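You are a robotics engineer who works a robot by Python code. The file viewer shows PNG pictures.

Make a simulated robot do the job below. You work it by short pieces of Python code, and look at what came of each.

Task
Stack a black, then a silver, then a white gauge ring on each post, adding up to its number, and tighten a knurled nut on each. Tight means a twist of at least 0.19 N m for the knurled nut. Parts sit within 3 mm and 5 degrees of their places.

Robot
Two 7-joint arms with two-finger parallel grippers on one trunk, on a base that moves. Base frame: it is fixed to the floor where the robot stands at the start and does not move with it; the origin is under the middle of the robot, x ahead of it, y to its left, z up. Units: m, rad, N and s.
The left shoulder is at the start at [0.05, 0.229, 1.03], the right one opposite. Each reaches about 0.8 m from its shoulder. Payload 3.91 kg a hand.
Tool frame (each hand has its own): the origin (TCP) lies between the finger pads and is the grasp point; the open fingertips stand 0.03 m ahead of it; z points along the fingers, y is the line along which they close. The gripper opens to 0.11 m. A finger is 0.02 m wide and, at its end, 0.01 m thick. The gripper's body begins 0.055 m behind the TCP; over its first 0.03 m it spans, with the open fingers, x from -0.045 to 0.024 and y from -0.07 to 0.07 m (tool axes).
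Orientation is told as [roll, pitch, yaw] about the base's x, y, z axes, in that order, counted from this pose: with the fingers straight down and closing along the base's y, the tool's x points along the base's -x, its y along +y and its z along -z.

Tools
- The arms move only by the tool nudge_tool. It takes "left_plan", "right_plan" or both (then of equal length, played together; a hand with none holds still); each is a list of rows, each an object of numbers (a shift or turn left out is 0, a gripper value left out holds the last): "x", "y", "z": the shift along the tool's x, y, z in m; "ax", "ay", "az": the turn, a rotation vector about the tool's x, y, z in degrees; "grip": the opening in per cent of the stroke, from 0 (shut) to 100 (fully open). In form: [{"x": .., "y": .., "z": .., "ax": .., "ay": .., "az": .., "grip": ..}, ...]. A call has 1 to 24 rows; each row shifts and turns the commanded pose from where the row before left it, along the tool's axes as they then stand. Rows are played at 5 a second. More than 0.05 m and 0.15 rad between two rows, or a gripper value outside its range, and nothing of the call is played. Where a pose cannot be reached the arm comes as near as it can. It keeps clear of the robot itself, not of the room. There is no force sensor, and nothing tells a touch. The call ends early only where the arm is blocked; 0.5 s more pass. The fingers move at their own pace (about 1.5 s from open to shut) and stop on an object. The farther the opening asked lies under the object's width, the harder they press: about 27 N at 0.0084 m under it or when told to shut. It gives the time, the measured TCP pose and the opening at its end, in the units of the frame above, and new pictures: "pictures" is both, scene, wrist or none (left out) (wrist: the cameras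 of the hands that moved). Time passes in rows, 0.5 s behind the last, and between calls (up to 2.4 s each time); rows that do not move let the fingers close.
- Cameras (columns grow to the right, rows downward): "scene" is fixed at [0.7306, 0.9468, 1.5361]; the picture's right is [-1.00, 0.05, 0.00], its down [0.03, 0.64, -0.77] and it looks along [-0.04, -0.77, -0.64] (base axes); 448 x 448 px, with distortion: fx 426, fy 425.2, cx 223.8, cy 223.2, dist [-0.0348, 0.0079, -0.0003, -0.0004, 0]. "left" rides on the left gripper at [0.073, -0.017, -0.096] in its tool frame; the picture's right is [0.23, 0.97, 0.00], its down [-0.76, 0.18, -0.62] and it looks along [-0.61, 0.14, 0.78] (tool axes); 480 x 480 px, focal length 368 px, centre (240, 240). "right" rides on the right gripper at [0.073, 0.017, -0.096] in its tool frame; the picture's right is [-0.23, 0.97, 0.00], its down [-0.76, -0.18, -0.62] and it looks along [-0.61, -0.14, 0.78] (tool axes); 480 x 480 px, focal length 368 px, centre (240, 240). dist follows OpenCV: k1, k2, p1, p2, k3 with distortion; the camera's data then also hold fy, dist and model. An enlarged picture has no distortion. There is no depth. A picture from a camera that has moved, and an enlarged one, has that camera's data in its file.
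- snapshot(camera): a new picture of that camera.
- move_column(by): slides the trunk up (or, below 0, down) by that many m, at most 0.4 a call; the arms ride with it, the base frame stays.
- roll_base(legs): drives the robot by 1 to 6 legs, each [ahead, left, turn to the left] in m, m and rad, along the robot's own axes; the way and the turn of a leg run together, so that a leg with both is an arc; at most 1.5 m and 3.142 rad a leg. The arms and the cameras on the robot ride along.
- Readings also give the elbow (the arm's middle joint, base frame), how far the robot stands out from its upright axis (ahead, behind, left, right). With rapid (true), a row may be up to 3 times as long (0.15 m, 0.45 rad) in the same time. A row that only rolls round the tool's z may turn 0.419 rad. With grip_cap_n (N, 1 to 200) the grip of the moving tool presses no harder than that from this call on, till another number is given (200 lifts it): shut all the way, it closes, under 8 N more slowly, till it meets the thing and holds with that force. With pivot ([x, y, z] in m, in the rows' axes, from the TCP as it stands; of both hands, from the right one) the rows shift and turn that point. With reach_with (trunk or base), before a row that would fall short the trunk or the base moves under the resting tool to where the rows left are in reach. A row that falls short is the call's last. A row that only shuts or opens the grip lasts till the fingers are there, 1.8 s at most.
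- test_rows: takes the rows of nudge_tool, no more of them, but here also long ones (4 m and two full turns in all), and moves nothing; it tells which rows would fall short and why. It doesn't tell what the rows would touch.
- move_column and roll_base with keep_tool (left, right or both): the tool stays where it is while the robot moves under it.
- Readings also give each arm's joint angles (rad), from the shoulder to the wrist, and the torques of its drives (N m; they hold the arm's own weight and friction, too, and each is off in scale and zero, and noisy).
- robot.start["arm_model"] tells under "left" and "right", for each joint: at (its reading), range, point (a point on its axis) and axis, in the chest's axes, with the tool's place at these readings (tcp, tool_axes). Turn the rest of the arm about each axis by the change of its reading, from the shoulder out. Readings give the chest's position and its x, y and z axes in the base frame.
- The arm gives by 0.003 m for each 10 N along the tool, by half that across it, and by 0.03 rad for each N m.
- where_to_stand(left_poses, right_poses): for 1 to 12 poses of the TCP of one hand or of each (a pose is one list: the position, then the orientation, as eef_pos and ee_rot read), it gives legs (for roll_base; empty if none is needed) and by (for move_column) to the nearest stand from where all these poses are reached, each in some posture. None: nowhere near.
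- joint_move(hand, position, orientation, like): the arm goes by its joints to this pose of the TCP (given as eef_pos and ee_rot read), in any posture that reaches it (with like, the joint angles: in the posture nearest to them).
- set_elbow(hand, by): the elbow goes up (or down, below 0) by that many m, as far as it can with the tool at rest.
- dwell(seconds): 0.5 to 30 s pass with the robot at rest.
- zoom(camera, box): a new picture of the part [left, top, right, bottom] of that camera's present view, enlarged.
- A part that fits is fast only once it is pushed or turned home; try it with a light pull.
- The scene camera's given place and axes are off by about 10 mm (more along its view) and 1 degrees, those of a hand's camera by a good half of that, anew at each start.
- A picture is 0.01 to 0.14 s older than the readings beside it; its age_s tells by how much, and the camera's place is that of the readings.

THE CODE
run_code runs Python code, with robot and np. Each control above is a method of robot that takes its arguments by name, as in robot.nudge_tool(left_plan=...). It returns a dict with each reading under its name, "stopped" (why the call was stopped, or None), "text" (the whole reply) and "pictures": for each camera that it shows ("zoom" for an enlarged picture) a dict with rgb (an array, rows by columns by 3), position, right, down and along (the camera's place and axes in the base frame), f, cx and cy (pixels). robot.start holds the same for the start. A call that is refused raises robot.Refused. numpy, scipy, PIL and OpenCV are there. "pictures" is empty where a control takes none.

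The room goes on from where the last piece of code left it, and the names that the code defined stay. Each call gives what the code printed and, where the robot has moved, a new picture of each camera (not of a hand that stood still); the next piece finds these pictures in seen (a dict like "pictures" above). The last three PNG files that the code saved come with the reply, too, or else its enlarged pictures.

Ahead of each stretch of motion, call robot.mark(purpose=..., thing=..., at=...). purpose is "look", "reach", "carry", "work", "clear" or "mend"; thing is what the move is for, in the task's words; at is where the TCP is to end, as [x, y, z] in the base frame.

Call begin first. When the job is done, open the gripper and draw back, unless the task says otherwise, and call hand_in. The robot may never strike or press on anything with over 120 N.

Request:
begin()

```text
The code runs in /workdir/runs/start0.
time_s: 0.0
left_eef_pos: [0.4515, 0.3847, 1.074]
left_ee_rot: [-0.001, -0.001, 0.001]
left_gripper_width: 0.1101
left_joint angles: [-0.447, 2.323, 0.585, 1.417, 2.229, -1.669, 0.265]
left_joint torques: [9.6, 6.15, 4.17, -5.81, -0.09, 0.01, 0.01]
left_elbow: [0.1601, 0.4463, 1.2213]
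right_eef_pos: [0.287, -0.0163, 1.0641]
right_ee_rot: [0.002, 0.0, 0.0]
right_gripper_width: 0.1102
right_joint angles: [1.831, 0.218, -1.047, 1.892, -1.105, 2.011, -1.295]
right_joint torques: [11.49, -0.1, 4.77, -2.13, 0.24, 0.05, 0.01]
right_elbow: [0.3438, -0.2786, 1.1216]
trunk travel left (down, up): [-0.25, 0.253]
robot x, y, heading: [-0.0007, -0.0008, -0.002]
stands out: [0.496, 0.295, 0.518, 0.341]
chest position: [-0.0, -0.0003, 1.03]
chest axes: [[1.0, 0.0, 0.0], [0.0, 1.0, 0.0], [0.0, 0.0, 1.0]]
at 0 s; pictures: scene, right, left
```

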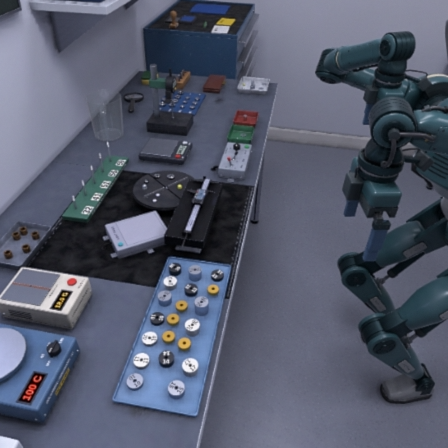

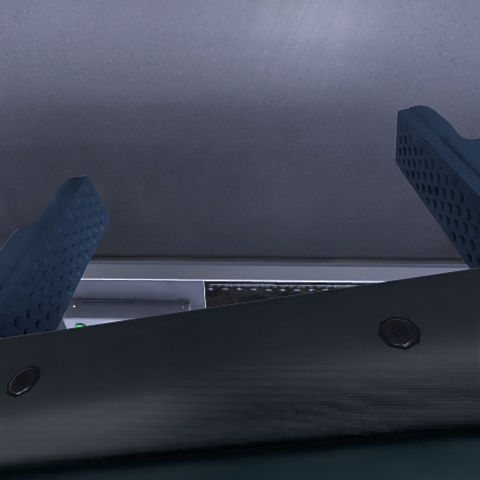

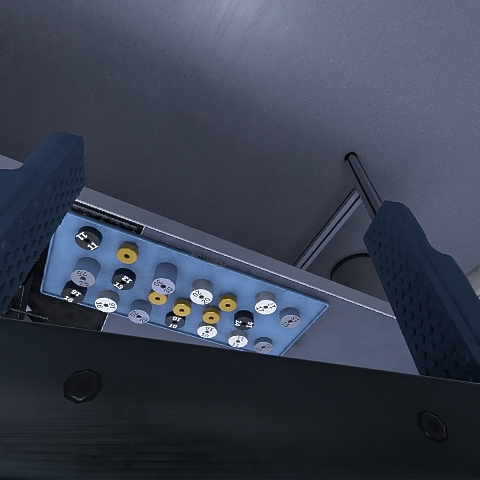

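```python
import json
from PIL import Image
print({k:(v if k not in('pictures',) else list(v)) for k,v in robot.start.items()})
def save(p,name):
    Image.fromarray(np.asarray(p['rgb']).astype(np.uint8)).save(name)
z1=robot.zoom(camera='scene',box=[50,130,150,230])
z2=robot.zoom(camera='scene',box=[100,250,260,410])
z3=robot.zoom(camera='left',box=[40,150,340,450])
for i,z in enumerate([z1,z2,z3]):
    print(z['text']); print({k:v for k,v in z['pictures']['zoom'].items() if k!='rgb'}, z['pictures']['zoom']['rgb'].shape)
    save(z['pictures']['zoom'],f'z{i}.png')
```

```text
{'stopped': None, 'text': 'time_s: 0.0\nleft_eef_pos: [0.4515, 0.3847, 1.074]\nleft_ee_rot: [-0.001, -0.001, 0.001]\nleft_gripper_width: 0.1101\nleft_joint angles: [-0.447, 2.323, 0.585, 1.417, 2.229, -1.669, 0.265]\nleft_joint torques: [9.6, 6.15, 4.17, -5.81, -0.09, 0.01, 0.01]\nleft_elbow: [0.1601, 0.4463, 1.2213]\nright_eef_pos: [0.287, -0.0163, 1.0641]\nright_ee_rot: [0.002, 0.0, 0.0]\nright_gripper_width: 0.1102\nright_joint angles: [1.831, 0.218, -1.047, 1.892, -1.105, 2.011, -1.295]\nright_joint torques: [11.49, -0.1, 4.77, -2.13, 0.24, 0.05, 0.01]\nright_elbow: [0.3438, -0.2786, 1.1216]\ntrunk travel left (down, up): [-0.25, 0.253]\nrobot x, y, heading: [-0.0007, -0.0008, -0.002]\nstands out: [0.496, 0.295, 0.518, 0.341]\nchest position: [-0.0, -0.0003, 1.03]\nchest axes: [[1.0, 0.0, 0.0], [0.0, 1.0, 0.0], [0.0, 0.0, 1.0]]', 'time_s': 0.0, 'left_eef_pos': [0.4515, 0.3847, 1.074], 'left_ee_rot': [-0.001, -0.001, 0.001], 'left_gripper_width': 0.1101, 'left_joint angles': [-0.447, 2.323, 0.585, 1.417, 2.229, -1.669, 0.265], 'left_joint torques': [9.6, 6.15, 4.17, -5.81, -0.09, 0.01, 0.01], 'left_elbow': [0.1601, 0.4463, 1.2213], 'right_eef_pos': [0.287, -0.0163, 1.0641], 'right_ee_rot': [0.002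, 0.0, 0.0], 'right_gripper_width': 0.1102, 'right_joint angles': [1.831, 0.218, -1.047, 1.892, -1.105, 2.011, -1.295], 'right_joint torques': [11.49, -0.1, 4.77, -2.13, 0.24, 0.05, 0.01], 'right_elbow': [0.3438, -0.2786, 1.1216], 'trunk travel left (down, up)': [-0.25, 0.253], 'robot x, y, heading': [-0.0007, -0.0008, -0.002], 'stands out': [0.496, 0.295, 0.518, 0.341], 'chest position': [-0.0, -0.0003, 1.03], 'chest axes': [[1.0, 0.0, 0.0], [0.0, 1.0, 0.0], [0.0, 0.0, 1.0]], 'pictures': ['scene', 'right', 'left'], 'arm_model': {'left': {'at': [-0.44698, 2.32338, 0.58503, 1.41686, 2.22879, -1.66853, 0.26546], 'range': [[-1.15192, 2.96706], [-0.40143, 2.56563], [-2.56563, 2.56563], [0.03491, 2.51327], [-2.86234, 2.86234], [-2.00713, 2.00713], [-3.00197, 3.00197]], 'point': [[0.05, 0.1646, 0.0], [0.05, 0.229, 0.0], [0.0775, 0.2969, 0.0573], [0.1601, 0.4477, 0.1911], [0.2553, 0.4383, 0.2127], [0.4512, 0.385, 0.2326], [0.4512, 0.385, 0.1776]], 'axis': [[0.0, -1.0, 0.0], [0.9017, 0.0, -0.4323], [-0.2955, -0.7299, -0.6163], [0.2349, 0.5698, -0.7875], [-0.9604, 0.261, -0.0976], [-0.2623, -0.965, 0.0], [0.0, 0.0, 1.0]], 'slides': [False, False, False, False, False, False, False], 'tcp': [0.4512, 0.385, 0.0426], 'tool_axes': [[-1.0, -0.0001, 0.0], [-0.0001, 1.0, 0.0], [0.0, 0.0, -1.0]]}, 'right': {'at': [1.8312, 0.21869, -1.04702, 1.89159, -1.10549, 2.00992, -1.29469], 'range': [[-1.15192, 2.96706], [-0.40143, 2.56563], [-2.56563, 2.56563], [0.03491, 2.51327], [-2.86234, 2.86234], [-2.00713, 2.00713], [-3.00197, 3.00197]], 'point': [[0.05, -0.1646, 0.0], [0.05, -0.229, 0.0], [0.1377, -0.2492, 0.0234], [0.3435, -0.2793, 0.0886], [0.338, -0.1945, 0.1375], [0.2875, -0.0169, 0.2243], [0.2875, -0.0169, 0.1693]], 'axis': [[0.0, -1.0, 0.0], [0.2575, 0.0, -0.9663], [0.9433, -0.2169, 0.2514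], [-0.3278, -0.4882, 0.8088], [-0.2473, 0.8706, 0.4253], [-0.9619, -0.2733, 0.0], [0.0, 0.0001, -1.0]], 'slides': [False, False, False, False, False, False, False], 'tcp': [0.2875, -0.0169, 0.0343], 'tool_axes': [[-1.0, -0.0007, 0.0], [-0.0007, 1.0, 0.0001], [0.0, 0.0001, -1.0]]}}}
4.43 times; it has an f, cx and cy of its own
{'position': array([0.7306, 0.9468, 1.5361]), 'right': array([-0.9988,  0.0482,  0.    ]), 'down': array([ 0.031 ,  0.6422, -0.7659]), 'along': array([-0.0369, -0.765 , -0.6429]), 'f': 1889.0, 'cx': 775.5, 'cy': 417.2, 'age_s': 0.093} (448, 448, 3)
2.76 times; it has an f, cx and cy of its own
{'position': array([0.7306, 0.9468, 1.5361]), 'right': array([-0.9988,  0.0482,  0.    ]), 'down': array([ 0.031 ,  0.6422, -0.7659]), 'along': array([-0.0369, -0.765 , -0.6429]), 'f': 1177.3, 'cx': 346.1, 'cy': -74.3, 'age_s': 0.093} (448, 448, 3)
1.60 times; it has an f, cx and cy of its own
{'position': array([0.3784, 0.3679, 1.1681]), 'right': array([-2.271e-01,  9.738e-01,  5.000e-04]), 'down': array([0.7628, 0.1775, 0.6218]), 'along': array([ 0.6055,  0.1417, -0.7832]), 'f': 588.4, 'cx': 320.0, 'cy': 144.0, 'age_s': 0.104} (480, 480, 3)
at 0 s; pictures: z0.png, z1.png, z2.png
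```

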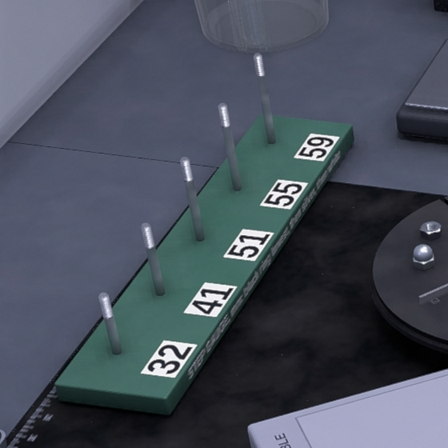

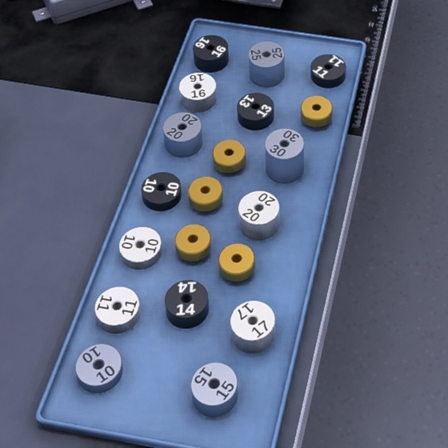

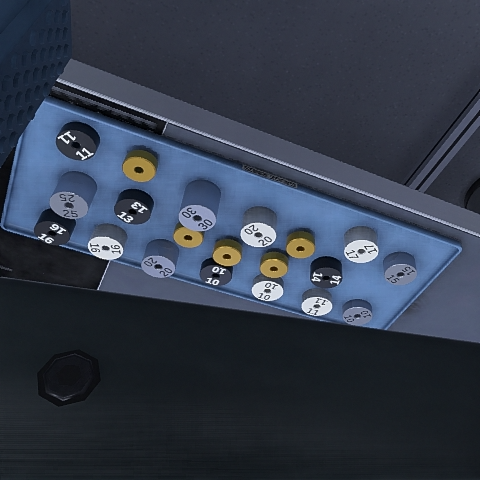

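```python
def zoom(cam,box,name=None):
    z=robot.zoom(camera=cam,box=box)['pictures']['zoom']
    if name: save(z,name)
    return z
Z={}
Z['a']=zoom('scene',[150,250,225,325],'z0.png')
Z['b']=zoom('scene',[130,290,205,365],'z1.png')
Z['c']=zoom('scene',[120,335,195,410],'z2.png')
import itertools
B=[16,11,13,10,14];S=[25,20,30,10,15];W=[16,20,10,11,17];T=[32,41,51,55,59]
for b in itertools.permutations(B):
  for s in itertools.permutations(S):
    w=[t-x-y for t,x,y in zip(T,b,s)]
    if sorted(w)==sorted(W): print(list(zip(T,b,s,w)))
```

```text
[(32, 11, 10, 11), (41, 16, 15, 10), (51, 14, 20, 17), (55, 10, 25, 20), (59, 13, 30, 16)]
at 0 s; pictures: z0.png, z1.png, z2.png
```

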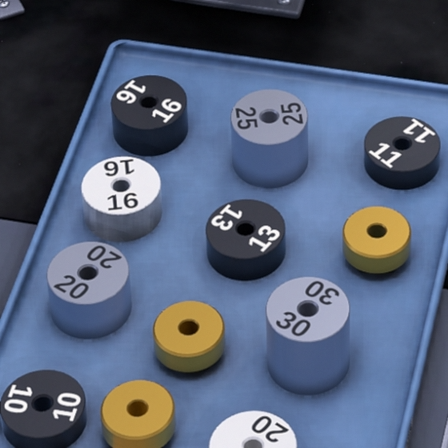

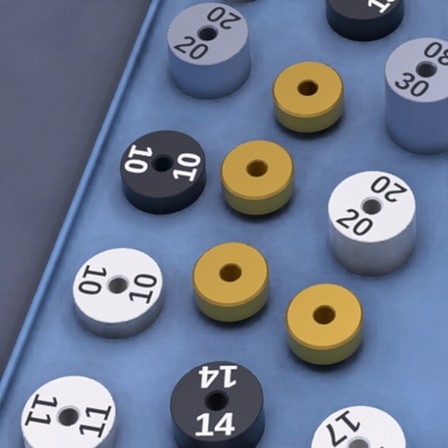

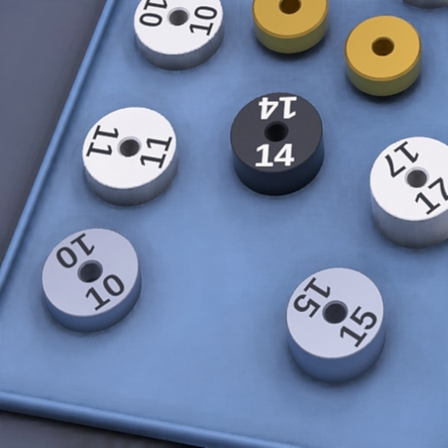

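```python
Z['d']=zoom('scene',[58,155,133,230],'z0.png')
Z['e']=zoom('scene',[60,130,135,205],'z1.png')
Z['f']=zoom('scene',[0,70,270,340],'z2.png')
```

```text
at 0 s; pictures: z0.png, z1.png, z2.png
```

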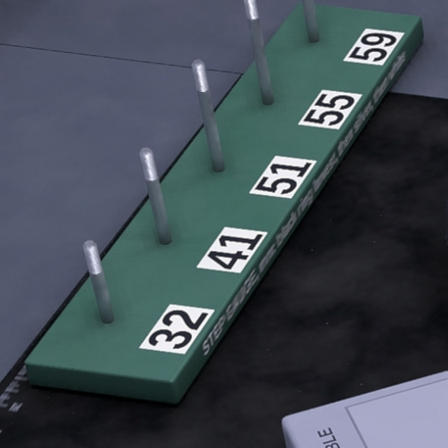

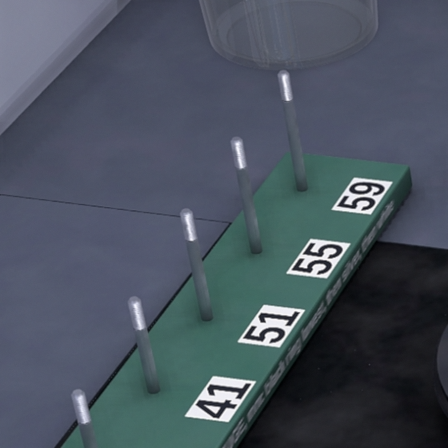

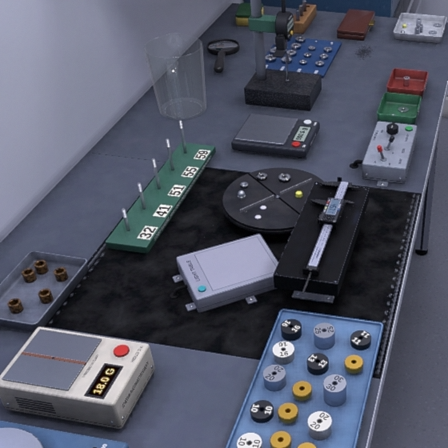

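```python
Z['l1']=zoom('left',[55,215,175,335],'z0.png')
Z['l2']=zoom('left',[135,245,255,365],'z1.png')
Z['l3']=zoom('left',[200,260,320,380],'z2.png')
print({k:v for k,v in robot.start['pictures']['scene'].items() if k!='rgb'})
print({k:v for k,v in robot.start['pictures']['left'].items() if k!='rgb'})
print({k:v for k,v in robot.start['pictures']['right'].items() if k!='rgb'})
```

```text
{'position': array([0.7306, 0.9468, 1.5361]), 'right': array([-0.9988,  0.0482,  0.    ]), 'down': array([ 0.031 ,  0.6422, -0.7659]), 'along': array([-0.0369, -0.765 , -0.6429]), 'f': 426.0, 'cx': 223.8, 'cy': 223.2, 'fy': 425.2, 'dist': array([-0.0348,  0.0079, -0.0003, -0.0004,  0.    ]), 'model': 'radial', 'age_s': 0.093}
{'position': array([0.3784, 0.3679, 1.1681]), 'right': array([-2.271e-01,  9.738e-01,  5.000e-04]), 'down': array([0.7628, 0.1775, 0.6218]), 'along': array([ 0.6055,  0.1417, -0.7832]), 'f': 367.7, 'cx': 240.0, 'cy': 240.0, 'age_s': 0.104}
{'position': array([2.1470e-01, 1.0000e-04, 1.1596e+00]), 'right': array([ 2.260e-01,  9.741e-01, -6.000e-04]), 'down': array([ 0.7629, -0.1766,  0.6219]), 'along': array([ 0.6057, -0.141 , -0.7831]), 'f': 367.7, 'cx': 240.0, 'cy': 240.0, 'age_s': 0.097}
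at 0 s; pictures: z0.png, z1.png, z2.png
```

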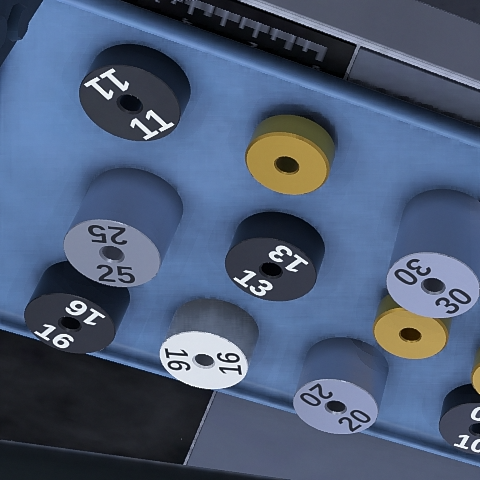

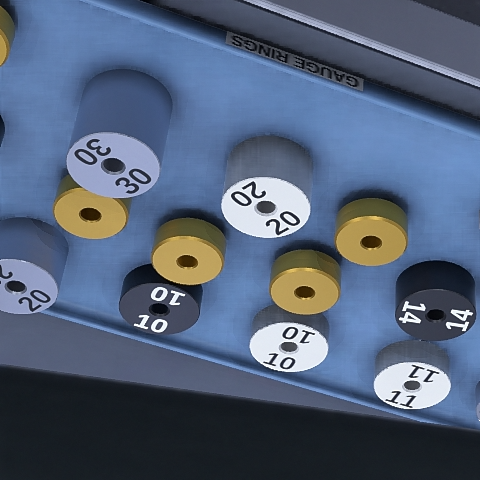

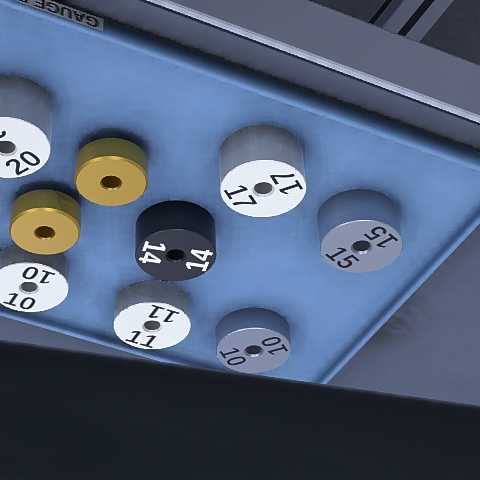

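```python
def ray(p,u,v):
    d=np.array(p['along'])+np.array(p['right'])*(u-p['cx'])/p['f']+np.array(p['down'])*(v-p['cy'])/p['f']
    return np.array(p['position'],float),d/np.linalg.norm(d)
def proj(p,X):
    d=np.asarray(X,float)-np.array(p['position'])
    z=d@np.array(p['along'])
    return np.stack([p['cx']+p['f']*(d@np.array(p['right']))/z,p['cy']+p['f']*(d@np.array(p['down']))/z],-1)
def tri(rays):
    A=np.zeros((3,3));b=np.zeros(3)
    for o,d in rays:
        M=np.eye(3)-np.outer(d,d);A+=M;b+=M@o
    X=np.linalg.solve(A,b)
    return X,[np.linalg.norm(np.cross(X-o,d)) for o,d in rays]
def onz(p,u,v,z):
    o,d=ray(p,u,v);return o+d*(z-o[2])/d[2]
obs={
'B16':[('a',149,102),('l1',71,323)],
'S25':[('a',269,117),('l1',113,253)],
'B11':[('a',402,144),('l1',130,103)],
'W16':[('a',121,185),('l1',204,360)],
'B13':[('a',245,229),('l1',271,269)],
'N1':[('a',376,231),('l1',287,164)],
'S20':[('a',88,273),('l1',336,406)],
'S30':[('a',308,308),('l1',433,285)],
'N2':[('a',189,327),('l1',410,335)],
'B10':[('b',162,163),('l2',159,309)],
'N3':[('b',257,168),('l2',187,262)],
'W20':[('b',371,206),('l2',266,207)],
'W10':[('b',118,285),('l2',288,346)],
'N4':[('b',231,272),('l2',303,292)],
'N5':[('b',324,315),('l2',371,242)],
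'B14':[('c',276,131),('l3',175,254)],
'W11':[('c',129,147),('l3',152,325)],
'W17':[('c',416,178),('l3',263,188)],
'S10':[('c',90,271),('l3',254,349)],
'S15':[('c',335,312),('l3',361,246)],
}
P0={}
for k,o in obs.items():
    X,e=tri([ray(Z[c],u,v) for c,u,v in o]);P0[k]=X
    h=int(k[1:])/1000 if k[0]!='N' else 0
    print(k,X.round(4),np.round(e,4),round(X[2]-h,4))
```

```text
B16 [0.8148 0.2245 0.8   ] [0.0034 0.0034] 0.784
S25 [0.7661 0.2432 0.8083] [0.0033 0.0033] 0.7833
B11 [0.7135 0.2444 0.7909] [0.0032 0.0032] 0.7799
W16 [0.8236 0.2711 0.8012] [0.0027 0.0027] 0.7852
B13 [0.7754 0.2923 0.7965] [0.0024 0.0024] 0.7835
N1 [0.725  0.2955 0.7959] [0.0021 0.0021] 0.7959
S20 [0.8329 0.3203 0.8065] [0.002 0.002] 0.7865
S30 [0.7507 0.3494 0.816 ] [0.0015 0.0015] 0.786
N2 [0.795  0.3431 0.8003] [0.0017 0.0017] 0.8003
B10 [0.8466 0.3735 0.7976] [0.001 0.001] 0.7876
N3 [0.8119 0.3804 0.8016] [0.0011 0.0011] 0.8016
W20 [0.7703 0.4035 0.807 ] [0.0005 0.0005] 0.787
W10 [0.8576 0.4261 0.7984] [0.0004 0.0004] 0.7884
N4 [0.8185 0.4254 0.8025] [0.0006 0.0006] 0.8025
N5 [0.7859 0.4446 0.8022] [0. 0.] 0.8022
B14 [0.8202 0.4767 0.8033] [0.0005 0.0005] 0.7893
W11 [0.8688 0.4788 0.8011] [0.0004 0.0004] 0.7901
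W17 [0.7732 0.4983 0.8061] [0.0009 0.0009] 0.7891
S10 [0.8761 0.5233 0.801 ] [0.0012 0.0012] 0.791
S15 [0.7974 0.5437 0.8057] [0.0014 0.0014] 0.7907
at 0 s; pictures: none, as the robot has not moved
```

```python
feet={32:('d',108,320),41:('d',165,241),51:('d',218,169),55:('e',255,251),59:('e',301,189)}
tips={32:('d',89,241),41:('d',146,149),51:('d',198,61),55:('e',236,138),59:('e',283,71)}
for zb in (0.795,0.80):
  for k in feet:
    c,u,v=feet[k];F=onz(Z[c],u,v,zb)
    c,u,v=tips[k];o,d=ray(Z[c],u,v)
    t=((F[:2]-o[:2])@d[:2])/(d[:2]@d[:2]);Tp=o+t*d
    print(zb,k,F.round(4),Tp.round(4),round(Tp[2]-zb,4))
# sizes
for c,k,w in [('a','S25',77),('a','N1',68),('c','S15',97),('b','N5',76),('b','W20',86)]:
    p=Z[c];dist=(P0[k]-p['position'])@p['along'];print(k,w*dist/p['f'], dist/p['f'])
p=Z['d'];print('post',12*((np.array([1.05,0.1,0.84])-p['position'])@p['along'])/p['f'])
sc=robot.start['pictures']['scene']
for uv in [(198,445),(232,280),(262,160),(276,85),(0,215),(140,70)]:
    print(uv,onz(sc,*uv,0.78).round(3))
for nm,uv in {'boardA':(27,381),'boardB':(180,402),'boardC':(421,38)}.items(): print(nm,onz(Z['d'],*uv,0.783).round(3))
print('beaker',onz(sc,108,132,0.78).round(3))
z=zoom('scene',[224,0,448,224],'z0.png');z=zoom('scene',[224,200,448,424],'z1.png');z=zoom('scene',[70,70,170,170],'z2.png')
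```

```text
0.795 32 [ 1.1034 -0.0195  0.795 ] [ 1.102  -0.0201  0.8412] 0.0462
0.795 41 [ 1.089  -0.0825  0.795 ] [ 1.0869 -0.0832  0.8494] 0.0544
0.795 51 [ 1.0743 -0.1446  0.795 ] [ 1.0718 -0.1453  0.8596] 0.0646
0.795 55 [ 1.0597 -0.2065  0.795 ] [ 1.057  -0.2073  0.8638] 0.0688
0.795 59 [ 1.0448 -0.2684  0.795 ] [ 1.0421 -0.2691  0.8681] 0.0731
0.8 32 [ 1.1008 -0.013   0.8   ] [ 1.0995 -0.0135  0.8459] 0.0459
0.8 41 [ 1.0866 -0.0756  0.8   ] [ 1.0845 -0.0763  0.854 ] 0.054
0.8 51 [ 1.072  -0.1372  0.8   ] [ 1.0695 -0.138   0.8642] 0.0642
0.8 55 [ 1.0575 -0.1988  0.8   ] [ 1.0548 -0.1995  0.8683] 0.0683
0.8 59 [ 1.0427 -0.2602  0.8   ] [ 1.04   -0.2609  0.8726] 0.0726
S25 0.030585337575690954 0.0003972121763076747
N1 0.026190505896071584 0.000385154498471641
S15 0.030126222962085548 0.00031057961816583044
N5 0.025797130117197236 0.00033943592259470047
W20 0.030180661023856404 0.0003509379188820512
post 0.005162576812514889
(198, 445) [0.759 0.632 0.78 ]
(232, 280) [0.678 0.258 0.78 ]
(262, 160) [ 0.543 -0.276  0.78 ]
(276, 85) [ 0.406 -0.908  0.78 ]
(0, 215) [ 1.317 -0.019  0.78 ]
(140, 70) [ 1.036 -1.122  0.78 ]
boardA [1.137 0.01  0.783]
boardB [1.062 0.029 0.783]
boardC [ 0.99  -0.287  0.783]
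beaker [ 1.09  -0.499  0.78 ]
at 0 s; pictures: z0.png, z1.png, z2.png
```

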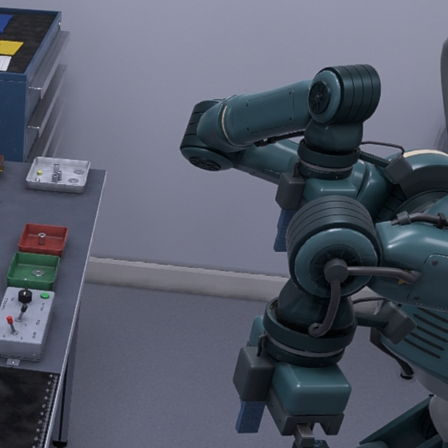

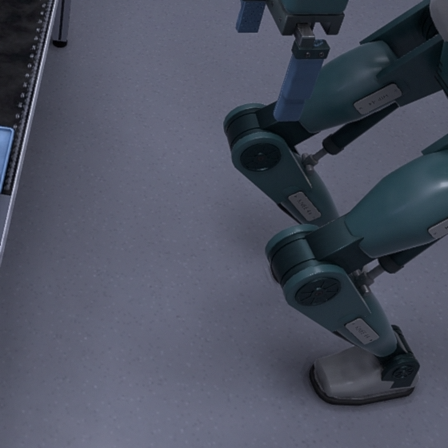

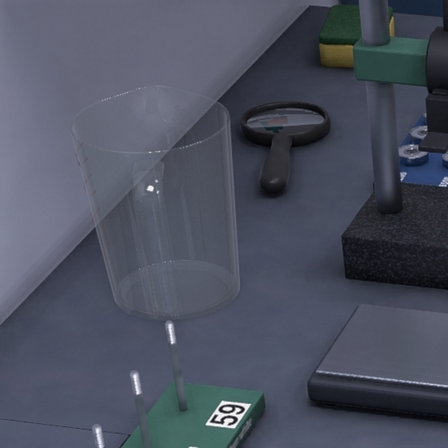

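```python
th=np.radians(-12.9)
posts0={32:[1.1034,-0.0195],41:[1.089,-0.0825],51:[1.0743,-0.1446],55:[1.0597,-0.2065],59:[1.0448,-0.2684]}
def poses(yaw):
    L=[[*posts0[32],0.83,0,0,yaw],[*posts0[59],0.83,0,0,yaw],[*posts0[59],0.92,0,0,yaw],[*posts0[32],0.90,0,0,yaw]]
    for k in ['B11','B16','S10','S15']:
        L.append([P0[k][0],P0[k][1],0.82,0,0,yaw])
    return [[float(x) for x in l] for l in L]
for hand in ['left','right']:
    for sub,nm in [(slice(0,8),'all'),(slice(0,4),'posts'),(slice(4,8),'tray')]:
        try:
            r=robot.where_to_stand(**{hand+'_poses':poses(th)[sub]})
            print(hand,nm,r['text'])
        except robot.Refused as e: print(hand,nm,'refused',e)
```

```text
left all legs: [[0.375, 0.075, 0.0], [0.0, 0.0, -1.571]]
by: 0.0
left posts legs: [[0.375, 0.0, 0.0], [0.0, 0.0, -1.571]]
by: 0.0
left tray legs: [[0.375, 0.15, 0.0]]
by: 0.0
right all legs: [[0.375, 0.15, 0.0], [0.0, 0.0, 1.047]]
by: 0.1
right posts legs: [[0.375, 0.0, 0.0], [0.0, 0.0, 1.047]]
by: 0.0
right tray legs: [[0.45, 0.45, 0.0]]
by: -0.1
at 0 s; pictures: scene
```

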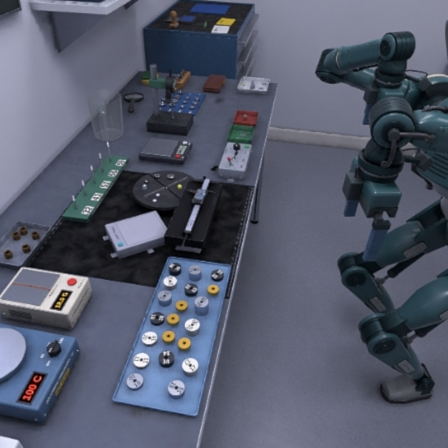

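```python
from scipy.spatial.transform import Rotation as Rot
from scipy.optimize import least_squares
AM=robot.start['arm_model']
def fk(hand,q,full=False):
    m=AM[hand];R=np.eye(3);t=np.zeros(3);pts=[]
    for i in range(7):
        p=np.array(m['point'][i]);a=np.array(m['axis'][i]);a=a/np.linalg.norm(a)
        pts.append(R@p+t)
        Ri=Rot.from_rotvec(a*(q[i]-m['at'][i])).as_matrix()
        t=t+R@(p-Ri@p);R=R@Ri
    X=R@np.array(m['tcp'])+t;A=R@np.array(m['tool_axes']).T
    return (X,A,pts) if full else (X,A)
R0=np.diag([-1.,1,-1])
def Rz(a): return Rot.from_euler('z',a).as_matrix()
def Rtool(yaw): return Rz(yaw)@R0
def ik(hand,X,A,q0,elz=None,free_yaw=False):
    rg=np.array(AM[hand]['range'])
    def f(q):
        x,a,pts=fk(hand,q,True)
        e=[*(x-X)*10]
        e+= [*(a[:,2]-A[:,2]),0.01*q[6]] if free_yaw else [*Rot.from_matrix(a@A.T).as_rotvec()]
        if elz is not None: e.append(0.3*(pts[3][2]-elz))
        e+=list(1e-3*(q-q0))
        return e
    r=least_squares(f,np.clip(q0,rg[:,0]+1e-3,rg[:,1]-1e-3),bounds=(rg[:,0],rg[:,1]))
    x,a,pts=fk(hand,r.x,True)
    return r.x,np.linalg.norm(x-X),pts
keys={'B11':[*P0['B11'][:2],0.817],'B16':[*P0['B16'][:2],0.817],'S10':[*P0['S10'][:2],0.817],'S15':[*P0['S15'][:2],0.90],
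 'p32':[*posts0[32],0.83],'p59lo':[*posts0[59],0.83],'p59hi':[*posts0[59],0.92]}
for (bx,by,hd,cz) in [(0.375,0.15,60,1.13),(0.375,0.10,60,1.10),(0.375,0.10,60,1.06),(0.385,0.10,50,1.10)]:
    print('stand',bx,by,hd,cz,'edge dist',0.6035-(bx*0.975-by*0.223))
    Rb=Rz(np.radians(hd));q=np.array(AM['right']['at'])
    for k,X in keys.items():
        Xc=Rb.T@(np.array(X)-[bx,by,cz])
        q,e,pts=ik('right',Xc,R0,q,elz=0.03,free_yaw=True)
        print(' ',k,q.round(2),round(e,4),'wrist dist',round(np.linalg.norm(pts[5]-pts[1]),3),'elbow',(Rb@pts[3]+[bx,by,cz]).round(2))
print('leg',onz(sc,255,221,0), onz(robot.start['pictures']['left'],350,155,0))
```

```text
stand 0.375 0.15 60 1.13 edge dist 0.27132500000000004
  B11 [ 1.87  1.1  -2.51  2.48 -2.04  1.07 -0.01] 0.0 wrist dist 0.236 elbow [0.91 0.07 1.16]
  B16 [ 2.05  1.48 -2.57  2.29 -1.9   1.16 -0.  ] 0.0 wrist dist 0.289 elbow [ 0.89 -0.04  1.13]
  S10 [ 1.73  0.44 -2.37  1.12 -1.05  1.   -0.  ] 0.0 wrist dist 0.538 elbow [0.84 0.27 1.16]
  S15 [ 1.7   0.49 -1.92  1.32 -1.38  1.32 -0.  ] 0.0 wrist dist 0.507 elbow [0.85 0.26 1.16]
  p32 [ 0.84  1.77 -1.47  1.2  -1.18  1.06  0.  ] 0.0 wrist dist 0.526 elbow [ 0.85 -0.1   1.16]
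  p59lo [-0.36  1.74 -1.72  0.81  0.61  1.03 -0.  ] 0.0 wrist dist 0.576 elbow [ 0.87 -0.07  1.16]
  p59hi [-1.15  1.88 -1.62  0.91  1.26  1.38 -0.  ] 0.0 wrist dist 0.566 elbow [ 0.89 -0.01  1.16]
stand 0.375 0.1 60 1.1 edge dist 0.26017500000000005
  B11 [ 1.81  1.02 -2.24  2.39 -1.83  1.17 -0.01] 0.0 wrist dist 0.262 elbow [0.91 0.05 1.13]
  B16 [ 2.03  1.29 -2.44  2.22 -1.74  1.16 -0.  ] 0.0 wrist dist 0.306 elbow [ 0.9  -0.04  1.13]
  S10 [ 1.72  0.25 -2.46  0.83 -0.82  1.1   0.  ] 0.0 wrist dist 0.575 elbow [0.81 0.26 1.13]
  S15 [ 1.69  0.33 -1.86  1.02 -1.34  1.42 -0.  ] 0.0 wrist dist 0.552 elbow [0.82 0.25 1.13]
  p32 [ 0.82  1.75 -1.29  1.28 -1.3   1.18  0.  ] 0.0 wrist dist 0.514 elbow [ 0.85 -0.15  1.13]
  p59lo [ 1.31  2.11 -1.89  1.09 -1.18  1.17 -0.  ] 0.0 wrist dist 0.542 elbow [ 0.77 -0.23  1.13]
  p59hi [ 1.39  2.19 -1.56  1.13 -1.42  1.49 -0.  ] 0.0 wrist dist 0.536 elbow [ 0.75 -0.24  1.13]
stand 0.375 0.1 60 1.06 edge dist 0.26017500000000005
  B11 [ 1.82  1.09 -2.08  2.43 -1.71  1.3  -0.01] 0.0 wrist dist 0.25 elbow [0.91 0.03 1.09]
  B16 [ 2.1   1.35 -2.36  2.26 -1.65  1.3  -0.  ] 0.0 wrist dist 0.297 elbow [ 0.9  -0.05  1.09]
  S10 [ 1.71  0.35 -2.15  0.87 -1.11  1.26  0.  ] 0.0 wrist dist 0.57 elbow [0.83 0.24 1.09]
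  S15 [ 1.68  0.34 -1.68  1.01 -1.45  1.56 -0.  ] 0.0 wrist dist 0.553 elbow [0.82 0.24 1.09]
  p32 [ 1.01  1.79 -1.31  1.31 -1.38  1.32  0.  ] 0.0 wrist dist 0.509 elbow [ 0.85 -0.16  1.09]
  p59lo [ 1.36  2.16 -1.74  1.12 -1.31  1.32 -0.  ] 0.0 wrist dist 0.538 elbow [ 0.75 -0.24  1.09]
  p59hi [ 1.41  2.19 -1.41  1.12 -1.49  1.63  0.  ] 0.0 wrist dist 0.539 elbow [ 0.75 -0.24  1.09]
stand 0.385 0.1 50 1.1 edge dist 0.250425
  B11 [ 1.74  0.76 -2.12  2.26 -1.76  1.16 -0.01] 0.0 wrist dist 0.296 elbow [0.9  0.04 1.13]
  B16 [ 1.8   1.01 -2.18  2.11 -1.68  1.16 -0.  ] 0.0 wrist dist 0.335 elbow [ 0.9  -0.04  1.13]
  S10 [ 1.54 -0.13 -2.57  0.3  -0.61  1.29  0.  ] 0.0002 wrist dist 0.609 elbow [0.75 0.26 1.07]
  S15 [ 1.7  -0.05 -2.    0.67 -1.15  1.41  0.  ] 0.0 wrist dist 0.589 elbow [0.77 0.25 1.13]
  p32 [ 2.19  1.44 -2.57  1.26 -1.37  1.24 -0.  ] 0.0 wrist dist 0.517 elbow [ 0.86 -0.17  1.12]
  p59lo [ 1.2   1.93 -1.71  1.19 -1.25  1.18 -0.  ] 0.0 wrist dist 0.528 elbow [ 0.76 -0.27  1.13]
  p59hi [ 1.32  2.   -1.46  1.23 -1.43  1.49 -0.  ] 0.0 wrist dist 0.522 elbow [ 0.74 -0.28  1.13]
leg [ 0.46563792 -0.89183871  0.        ] [0.83368101 0.86194933 0.        ]
at 0 s; pictures: none, as the robot has not moved
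```

```python
LOG=[]
def st(r,full=False):
    print('t',r['time_s'],'stopped',r['stopped'],'pos',r['right_eef_pos'],'rot',r['right_ee_rot'],'w',r['right_gripper_width'])
    print('  q',r['right_joint angles'],'tq',r['right_joint torques'],'elb',r['right_elbow'],'base',r['robot x, y, heading'],'chest',r['chest position'])
    if full: print(r['text'])
hd=np.radians(60);tgt=np.array([0.375,0.10])
robot.mark(purpose='reach',thing='gauge rings on the tray',at=[0.53,0.34,1.064])
M=np.array([[np.sin(hd),-(1-np.cos(hd))],[1-np.cos(hd),np.sin(hd)]])/hd
al=np.linalg.solve(M,tgt*0.72)
r=robot.roll_base(legs=[[float(al[0]),float(al[1]),float(hd)]]);st(r)
bx,by,h=r['robot x, y, heading']
d=Rz(-h)[:2,:2]@(tgt-[bx,by]);print(al,d,hd-h)
if r['stopped'] is None and np.linalg.norm(d)<0.16:
    r=robot.roll_base(legs=[[float(d[0]),float(d[1]),0.0]]);st(r,True)
```

```text
t 3.1 stopped None pos [0.4305, 0.3098, 1.0645] rot [0.002, 0.0, 1.041] w 0.1102
  q [1.831, 0.218, -1.047, 1.892, -1.105, 2.011, -1.295] tq [11.42, 0.13, 4.9, -1.93, 0.22, 0.01, 0.01] elb [0.6821, 0.229, 1.1183] base [0.2695, 0.0702, 1.04] chest [0.2711, 0.0723, 1.0309]
[ 0.28256203 -0.07607489] [ 0.07910588 -0.07589828] 0.007197551196597596
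t 4.7 stopped None pos [0.5358, 0.3408, 1.0639] rot [0.002, 0.0, 1.041] w 0.1102
  q [1.831, 0.218, -1.047, 1.892, -1.105, 2.011, -1.295] tq [11.81, -0.32, 4.71, -2.06, 0.23, 0.08, 0.0] elb [0.7886, 0.2561, 1.1163] base [0.3761, 0.0998, 1.042] chest [0.3749, 0.1017, 1.0305]
time_s: 4.7
left_eef_pos: [0.2724, 0.6854, 1.072]
left_ee_rot: [0.001, 0.001, 1.04]
left_gripper_width: 0.1101
left_joint angles: [-0.447, 2.323, 0.585, 1.417, 2.229, -1.669, 0.265]
left_joint torques: [9.81, 5.59, 3.84, -5.55, -0.11, 0.09, -0.05]
left_elbow: [0.069, 0.4645, 1.2216]
right_eef_pos: [0.5358, 0.3408, 1.0639]
right_ee_rot: [0.002, 0.0, 1.041]
right_gripper_width: 0.1102
right_joint angles: [1.831, 0.218, -1.047, 1.892, -1.105, 2.011, -1.295]
right_joint torques: [11.81, -0.32, 4.71, -2.06, 0.23, 0.08, 0.0]
right_elbow: [0.7886, 0.2561, 1.1163]
trunk travel left (down, up): [-0.25, 0.253]
robot x, y, heading: [0.3761, 0.0998, 1.042]
stands out: [0.496, 0.295, 0.518, 0.341]
chest position: [0.3749, 0.1017, 1.0305]
chest axes: [[0.5064, 0.8623, -0.0002], [-0.8623, 0.5064, 0.0001], [0.0002, 0.0001, 1.0]]
at 5 s; pictures: scene, right, left
```

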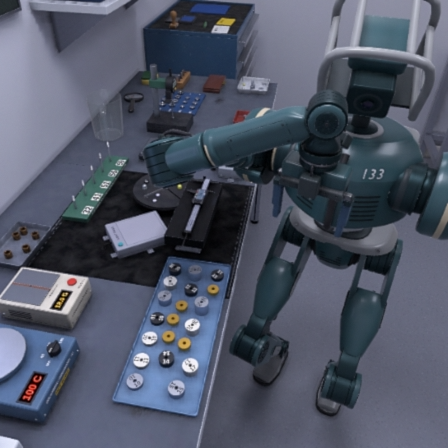

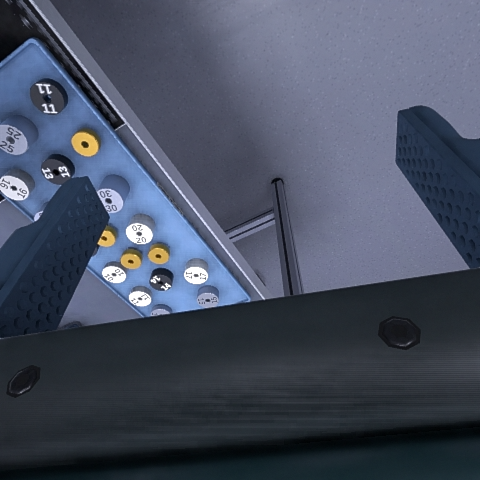

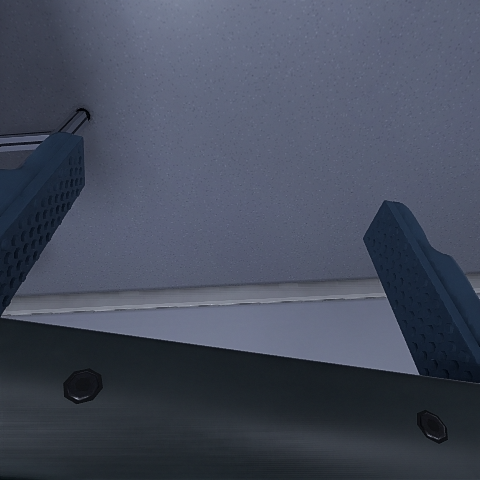

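```python
V1=seen['right'];print({k:v for k,v in V1.items() if k!='rgb'})
za=zoom('right',[0,70,140,210],'z0.png')
zb=zoom('right',[40,160,140,260],'z1.png')
zc=zoom('right',[380,90,480,190],'z2.png')
print({k:v for k,v in za.items() if k!='rgb'})
print(repr(V1['position']), V1['position'].dtype, [float(x) for x in V1['position']],[float(x) for x in V1['right']])
import os;print(os.listdir('.'))
```

```text
{'position': array([0.4842, 0.2863, 1.1584]), 'right': array([-7.263e-01,  6.873e-01, -2.000e-04]), 'down': array([0.538 , 0.5687, 0.6221]), 'along': array([ 0.4279,  0.4518, -0.7828]), 'f': 367.7, 'cx': 240.0, 'cy': 240.0, 'age_s': 0.092}
{'position': array([0.4842, 0.2863, 1.1584]), 'right': array([-7.263e-01,  6.873e-01, -2.000e-04]), 'down': array([0.538 , 0.5687, 0.6221]), 'along': array([ 0.4279,  0.4518, -0.7828]), 'f': 1260.8, 'cx': 822.9, 'cy': 582.9, 'age_s': 0.092}
array([0.4842, 0.2863, 1.1584]) float64 [0.4842, 0.2863, 1.1584] [-0.7263, 0.6873, -0.0002]
['now.json', '.link', '.new', '.mark', 'z0.png', '.shown', 'z1.png', 'printed.txt', 'pics', 'z2.png']
at 5 s; pictures: z0.png, z1.png, z2.png
```

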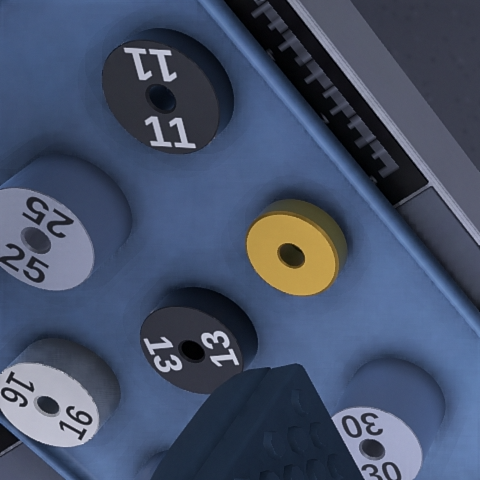

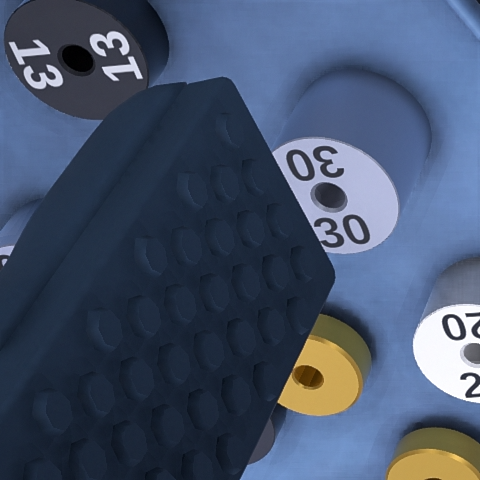

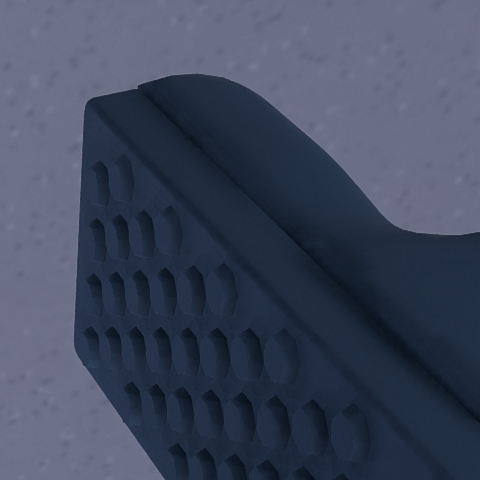

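```python
import cv2
from scipy.ndimage import map_coordinates, gaussian_filter
# nominal camera in the tool frame
Rt0=np.array(AM['right']['tool_axes']).T
p=robot.start['pictures']['right']
def camR(p):
    Mx=np.array([p['right'],p['down'],p['along']],float).T
    U,_,Vt=np.linalg.svd(Mx);return U@Vt
RC=Rt0.T@camR(p);print(RC.T.round(4))
rr=np.array([-0.2267,0.9740,0]);aa=np.array([-0.6056,-0.1412,0.7831]);aa/=np.linalg.norm(aa);rr=np.cross(aa,[0,0,1.]);rr/=np.linalg.norm(rr)
if rr[1]<0: rr=-rr
RC=np.array([rr,np.cross(aa,rr),aa]).T;TC=np.array([0.073,0.017,-0.0956]);print(RC.T.round(4))
def rpyR(rpy): return Rot.from_euler('xyz',rpy).as_matrix()@R0
def toolpose(r,p):
    Ra=camR(p)@RC.T;Xa=np.array(p['position'])-Ra@TC
    return Xa,Ra,np.array(r['right_eef_pos']),rpyR(r['right_ee_rot'])
Xa,Ra,Xb,Rb=toolpose(r,V1);print(Xa,Xb,Rot.from_matrix(Ra@R0.T).as_euler('xyz'),r['right_ee_rot'])
# clearance planning with rough positions
def clear(k,yaw,left,PP,op=0.040):
    c=PP[k][:2];ey=np.array([-np.sin(yaw),np.cos(yaw)]);ex=np.array([np.cos(yaw),np.sin(yaw)]);m=1
    if k[0]=='N': op-=0.004
    for j in left:
        if j==k: continue
        hj=int(j[1:])/1000 if j[0]!='N' else 0.012
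        th_=0.010+min(0.008,hj*0.4)
        d=PP[j][:2]-c;a=abs(d@ex);b=abs(d@ey)
        dx=max(a-0.010,0);dy=max(op/2-b,b-op/2-th_,0)
        m=min(m,np.hypot(dx,dy)-(0.013 if j[0]=='N' else 0.015))
    return m
cor=[onz(Z['a'],115,42,0.787),onz(sc,231,265,0.787),onz(sc,197,416,0.792),onz(sc,113,401,0.792)]
print(np.round(cor,3))
for k in P0:
    print(k.ljust(4),' '.join('%3d'%min(99,1000*clear(k,np.radians(y),list(P0),P0)) for y in range(-90,90,10)))
print('yaw ',' '.join('%3d'%y for y in range(-90,90,10)))
```

```text
[[-2.267e-01  9.740e-01  7.000e-04]
 [-7.628e-01 -1.771e-01 -6.219e-01]
 [-6.056e-01 -1.415e-01  7.831e-01]]
[[-0.2271  0.9739  0.    ]
 [-0.7627 -0.1778 -0.6219]
 [-0.6056 -0.1412  0.7831]]
[0.53575094 0.34076806 1.06283279] [0.5358 0.3408 1.0639] [-3.32255110e-04 -3.71683637e-04  1.04201014e+00] [0.002, 0.0, 1.041]
[[0.831 0.18  0.787]
 [0.678 0.215 0.787]
 [0.761 0.588 0.792]
 [0.913 0.553 0.792]]
B16   -1   3   9  10   5   0  -4  -4  -3  -4  -4   0   5   2  -1  -1   0  -1
S25    0   2   2   5   6   1  -1   0   0  -1  -1   2   7   2   0   0   0   0
B11    0  -1   0   3   9   5   3   4   4   3   3   7  12  14   8   2  -1  -1
W16    2   6  10  10   5   0  -4  -4  -3  -4  -4   0   5   2   1   2   2   1
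B13    1   1   2   6   6   0  -3  -3  -3  -3  -3   1   7   2   0   0   1   0
N1     2   0   1   5   8   4   3   4   4   3   3   6  11  11   6   2   0   1
S20    0   5  11  12   6   1  -2  -1  -1  -2  -2   1   0  -4  -4  -3  -4  -4
S30   -3  -4   0   4   7   3   3   4   3   3   7  11  11   6   1  -3  -3  -3
N2    -6  -7  -3   0  -4  -6  -4  -4  -6  -4   0   2  -3  -7  -7  -6  -7  -7
B10  -13 -10  -4   0   4   2   0   1   1   0   2   6   3   0  -5 -11 -12 -12
N3   -12 -11  -6  -1  -4  -6  -4  -4  -6  -4  -1   0   0  -4  -7 -12 -11 -11
W20    1   3   5   4  -1  -4  -4  -3  -4  -4   0   5   2  -1  -1   0   0  -1
W10   -8  -9  -9  -4   1   5   3   3   4   3   3   6  11   7   2  -2  -8  -9
N4    -7  -8  -9  -5   0   2  -1  -1   0   0  -1   0  -4  -9  -8  -7  -8  -8
N5    -3   1  -2  -2  -3  -7  -7  -7  -7  -7  -2   1  -4  -9  -8  -7  -8  -8
B14    0  -1  -2  -1   0  -1  -2   0   2   3   2   2   5   0  -1   0  -1  -1
W11   -2  -2  -3   0   4  -1  -4  -4  -3  -4  -5  -1   3   9   7   2  -2  -3
W17    1   5   9   3   0   0   0   0   0   2   7   7   5   1   0   0   0   0
S10   21  17  14   9   4  -1  -5  -5  -4  -4  -5  -1   3   9  13  17  21  25
S15   20  15   9   3   0  -1   0   0  -1   1   7  13  18  19  21  25  27  24
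yaw  -90 -80 -70 -60 -50 -40 -30 -20 -10   0  10  20  30  40  50  60  70  80
at 5 s; pictures: none, as the robot has not moved
```

```python
from PIL import ImageDraw
def pix2n(p,uv):
    uv=np.atleast_2d(np.asarray(uv,float));return np.c_[(uv[:,0]-p['cx'])/p['f'],(uv[:,1]-p['cy'])/p['f']]
def n2pix(p,n): return n*p['f']+[p['cx'],p['cy']]
def tool2n(X,dc=np.zeros(6)):
    Rc=RC@Rot.from_rotvec(dc[3:]).as_matrix();d=(np.atleast_2d(X)-TC-dc[:3])@Rc
    return d[:,:2]/d[:,2:]
for z,sy in [(zb,-1),(zc,1)]:
    print(n2pix(z,tool2n([[0.01,sy*0.055,0.03],[-0.01,sy*0.055,0.03],[0.01,sy*0.065,0.03],[0.01,sy*0.055,0.0]])).round(1))
zf1=zoom('right',[50,165,130,245]);zf2=zoom('right',[385,95,465,175])
def bright(z,g=0.5,mx=140): return (np.clip(z['rgb']/mx,0,1)**g*255).astype(np.uint8)
Image.fromarray(bright(zf1)).resize((960,960),Image.BICUBIC).save('z0.png');Image.fromarray(bright(zf2)).resize((960,960),Image.BICUBIC).save('z1.png')
for z,sy in [(zf1,-1),(zf2,1)]:
    print(2*n2pix(z,tool2n([[0.01,sy*0.055,0.03],[-0.01,sy*0.055,0.03],[0.01,sy*0.065,0.03],[0.01,sy*0.055,0.0]])).round(1))
```

```text
[[288.3 176.4]
 [390.  361.8]
 [178.6 199.5]
 [160.2 404.1]]
[[ 18.6 224.5]
 [ 16.2 454.3]
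 [158.7 194.9]
 [169.4 422.2]]
[[600.8 380.8]
 [855.  844.4]
 [326.6 438.8]
 [280.6 950.2]]
[[ -13.4  501.2]
 [ -19.4 1075.8]
 [ 336.6  427.2]
 [ 363.4  995.6]]
at 5 s; pictures: z0.png, z1.png
```

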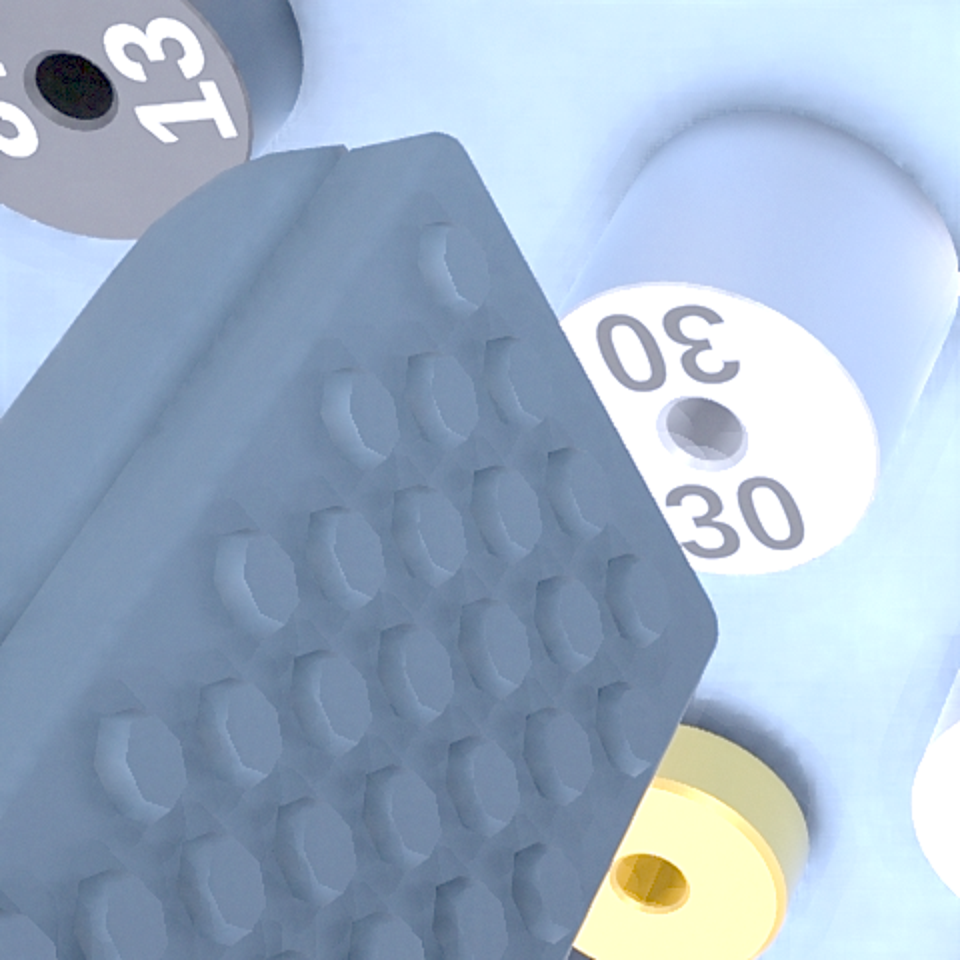

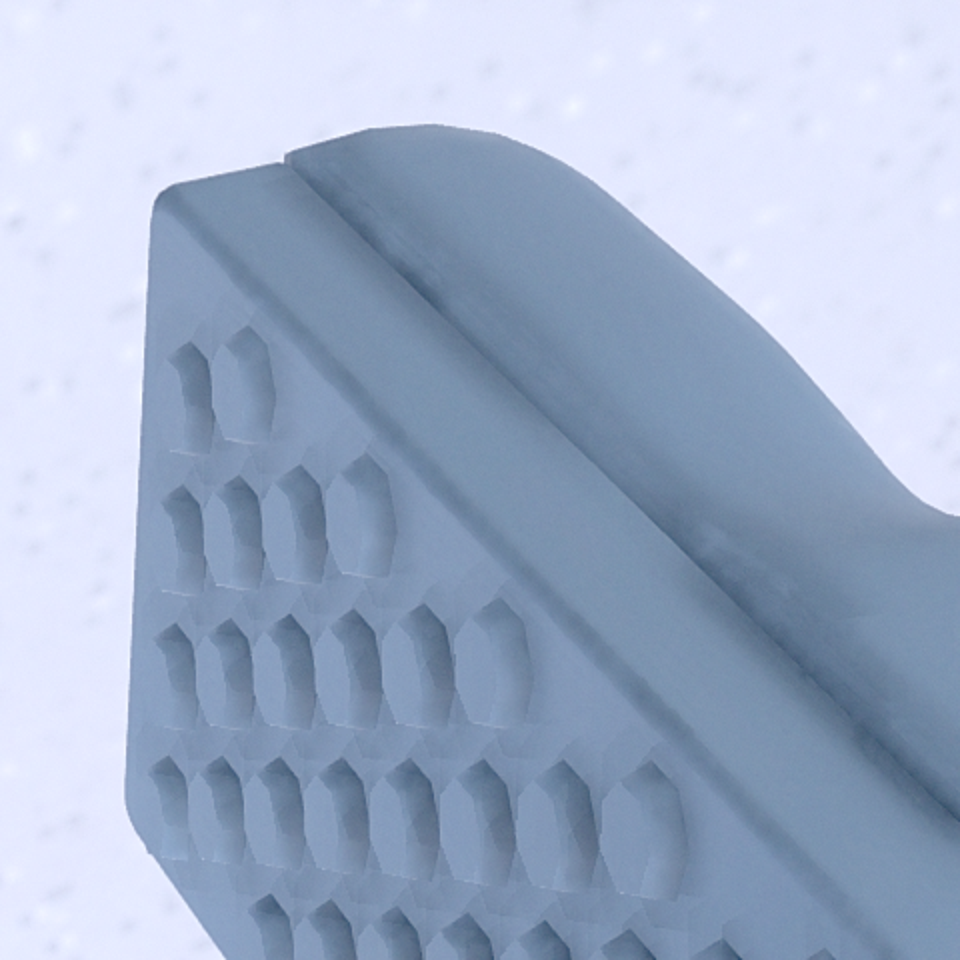

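```python
FC=[(zf1,(452,128),[0.01,-0.055,0.03]),(zf1,(724,632),[-0.01,-0.055,0.03]),(zf2,(152,190),[0.01,0.055,0.03]),(zf2,(125,822),[-0.01,0.055,0.03])]
FCn=[(pix2n(z,np.array(uv)/2)[0],np.array(X)) for z,uv,X in FC]
def f(x):
    e=[]
    for n,X in FCn:
        X=X.copy();X[0]*=1+x[6]
        e+=list((tool2n(X,x[:6])[0]-n)/0.0015)
    return np.r_[e,x[:3]/0.006,x[3:6]/0.01,x[6]/0.05]
s=least_squares(f,np.zeros(7));print(s.x.round(4),s.fun.round(2));dc=s.x[:6].copy()
print(np.sqrt(np.diag(np.linalg.inv(s.jac.T@s.jac))).round(4), 'in cam axes',(dc[:3]@RC).round(4))
def campose(X,R,dc): return X+R@(TC+dc[:3]), R@RC@Rot.from_rotvec(dc[3:]).as_matrix()
def corr(p,dc):
    Ra=camR(p)@RC.T;Xa=np.array(p['position'])-Ra@TC
    C,Rc=campose(Xa,Ra,dc);q=dict(p);q.update(position=C,right=Rc[:,0],down=Rc[:,1],along=Rc[:,2]);return q
zac=corr(za,dc)
for k,uv in {'B11':(161,97),'S25':(36,240),'N1':(291,255),'B13':(191,349),'W16':(47,405),'S30':(372,448)}.items():
    X,e=tri([ray(zac,*uv)]+[ray(Z[c],u,v) for c,u,v in obs[k]]);print(k,X.round(4),np.round(e,4),P0[k].round(4),onz(zac,*uv,0.786+(int(k[1:]) if k[0]!='N' else 13)/1000).round(4))
```

```text
[-0.0113 -0.0025  0.0055 -0.0038  0.0025 -0.0096 -0.0337] [-0.02  0.06  0.16  0.13 -0.   -0.14 -0.12  0.01 -1.88 -0.42  0.92 -0.38
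  0.25 -0.96 -0.67]
[0.0011 0.0014 0.0006 0.009  0.0085 0.0027 0.0111] in cam axes [0.0001 0.0056 0.0115]
B11 [0.7112 0.2476 0.7922] [0.0048 0.0017 0.0056] [0.7135 0.2444 0.7909] [0.7045 0.2519 0.797 ]
S25 [0.7642 0.246  0.8091] [0.0041 0.0017 0.0055] [0.7661 0.2432 0.8083] [0.7594 0.2496 0.811 ]
N1 [0.7225 0.2985 0.7972] [0.0049 0.0016 0.0047] [0.725  0.2955 0.7959] [0.7174 0.302  0.799 ]
B13 [0.7732 0.2948 0.7972] [0.0045 0.0013 0.0047] [0.7754 0.2923 0.7965] [0.7678 0.298  0.799 ]
W16 [0.8217 0.2736 0.8018] [0.0042 0.0012 0.0048] [0.8236 0.2711 0.8012] [0.8178 0.2769 0.802 ]
S30 [0.7482 0.3518 0.8168] [0.0049 0.0017 0.004 ] [0.7507 0.3494 0.816 ] [0.7443 0.3549 0.816 ]
at 5 s; pictures: none, as the robot has not moved
```

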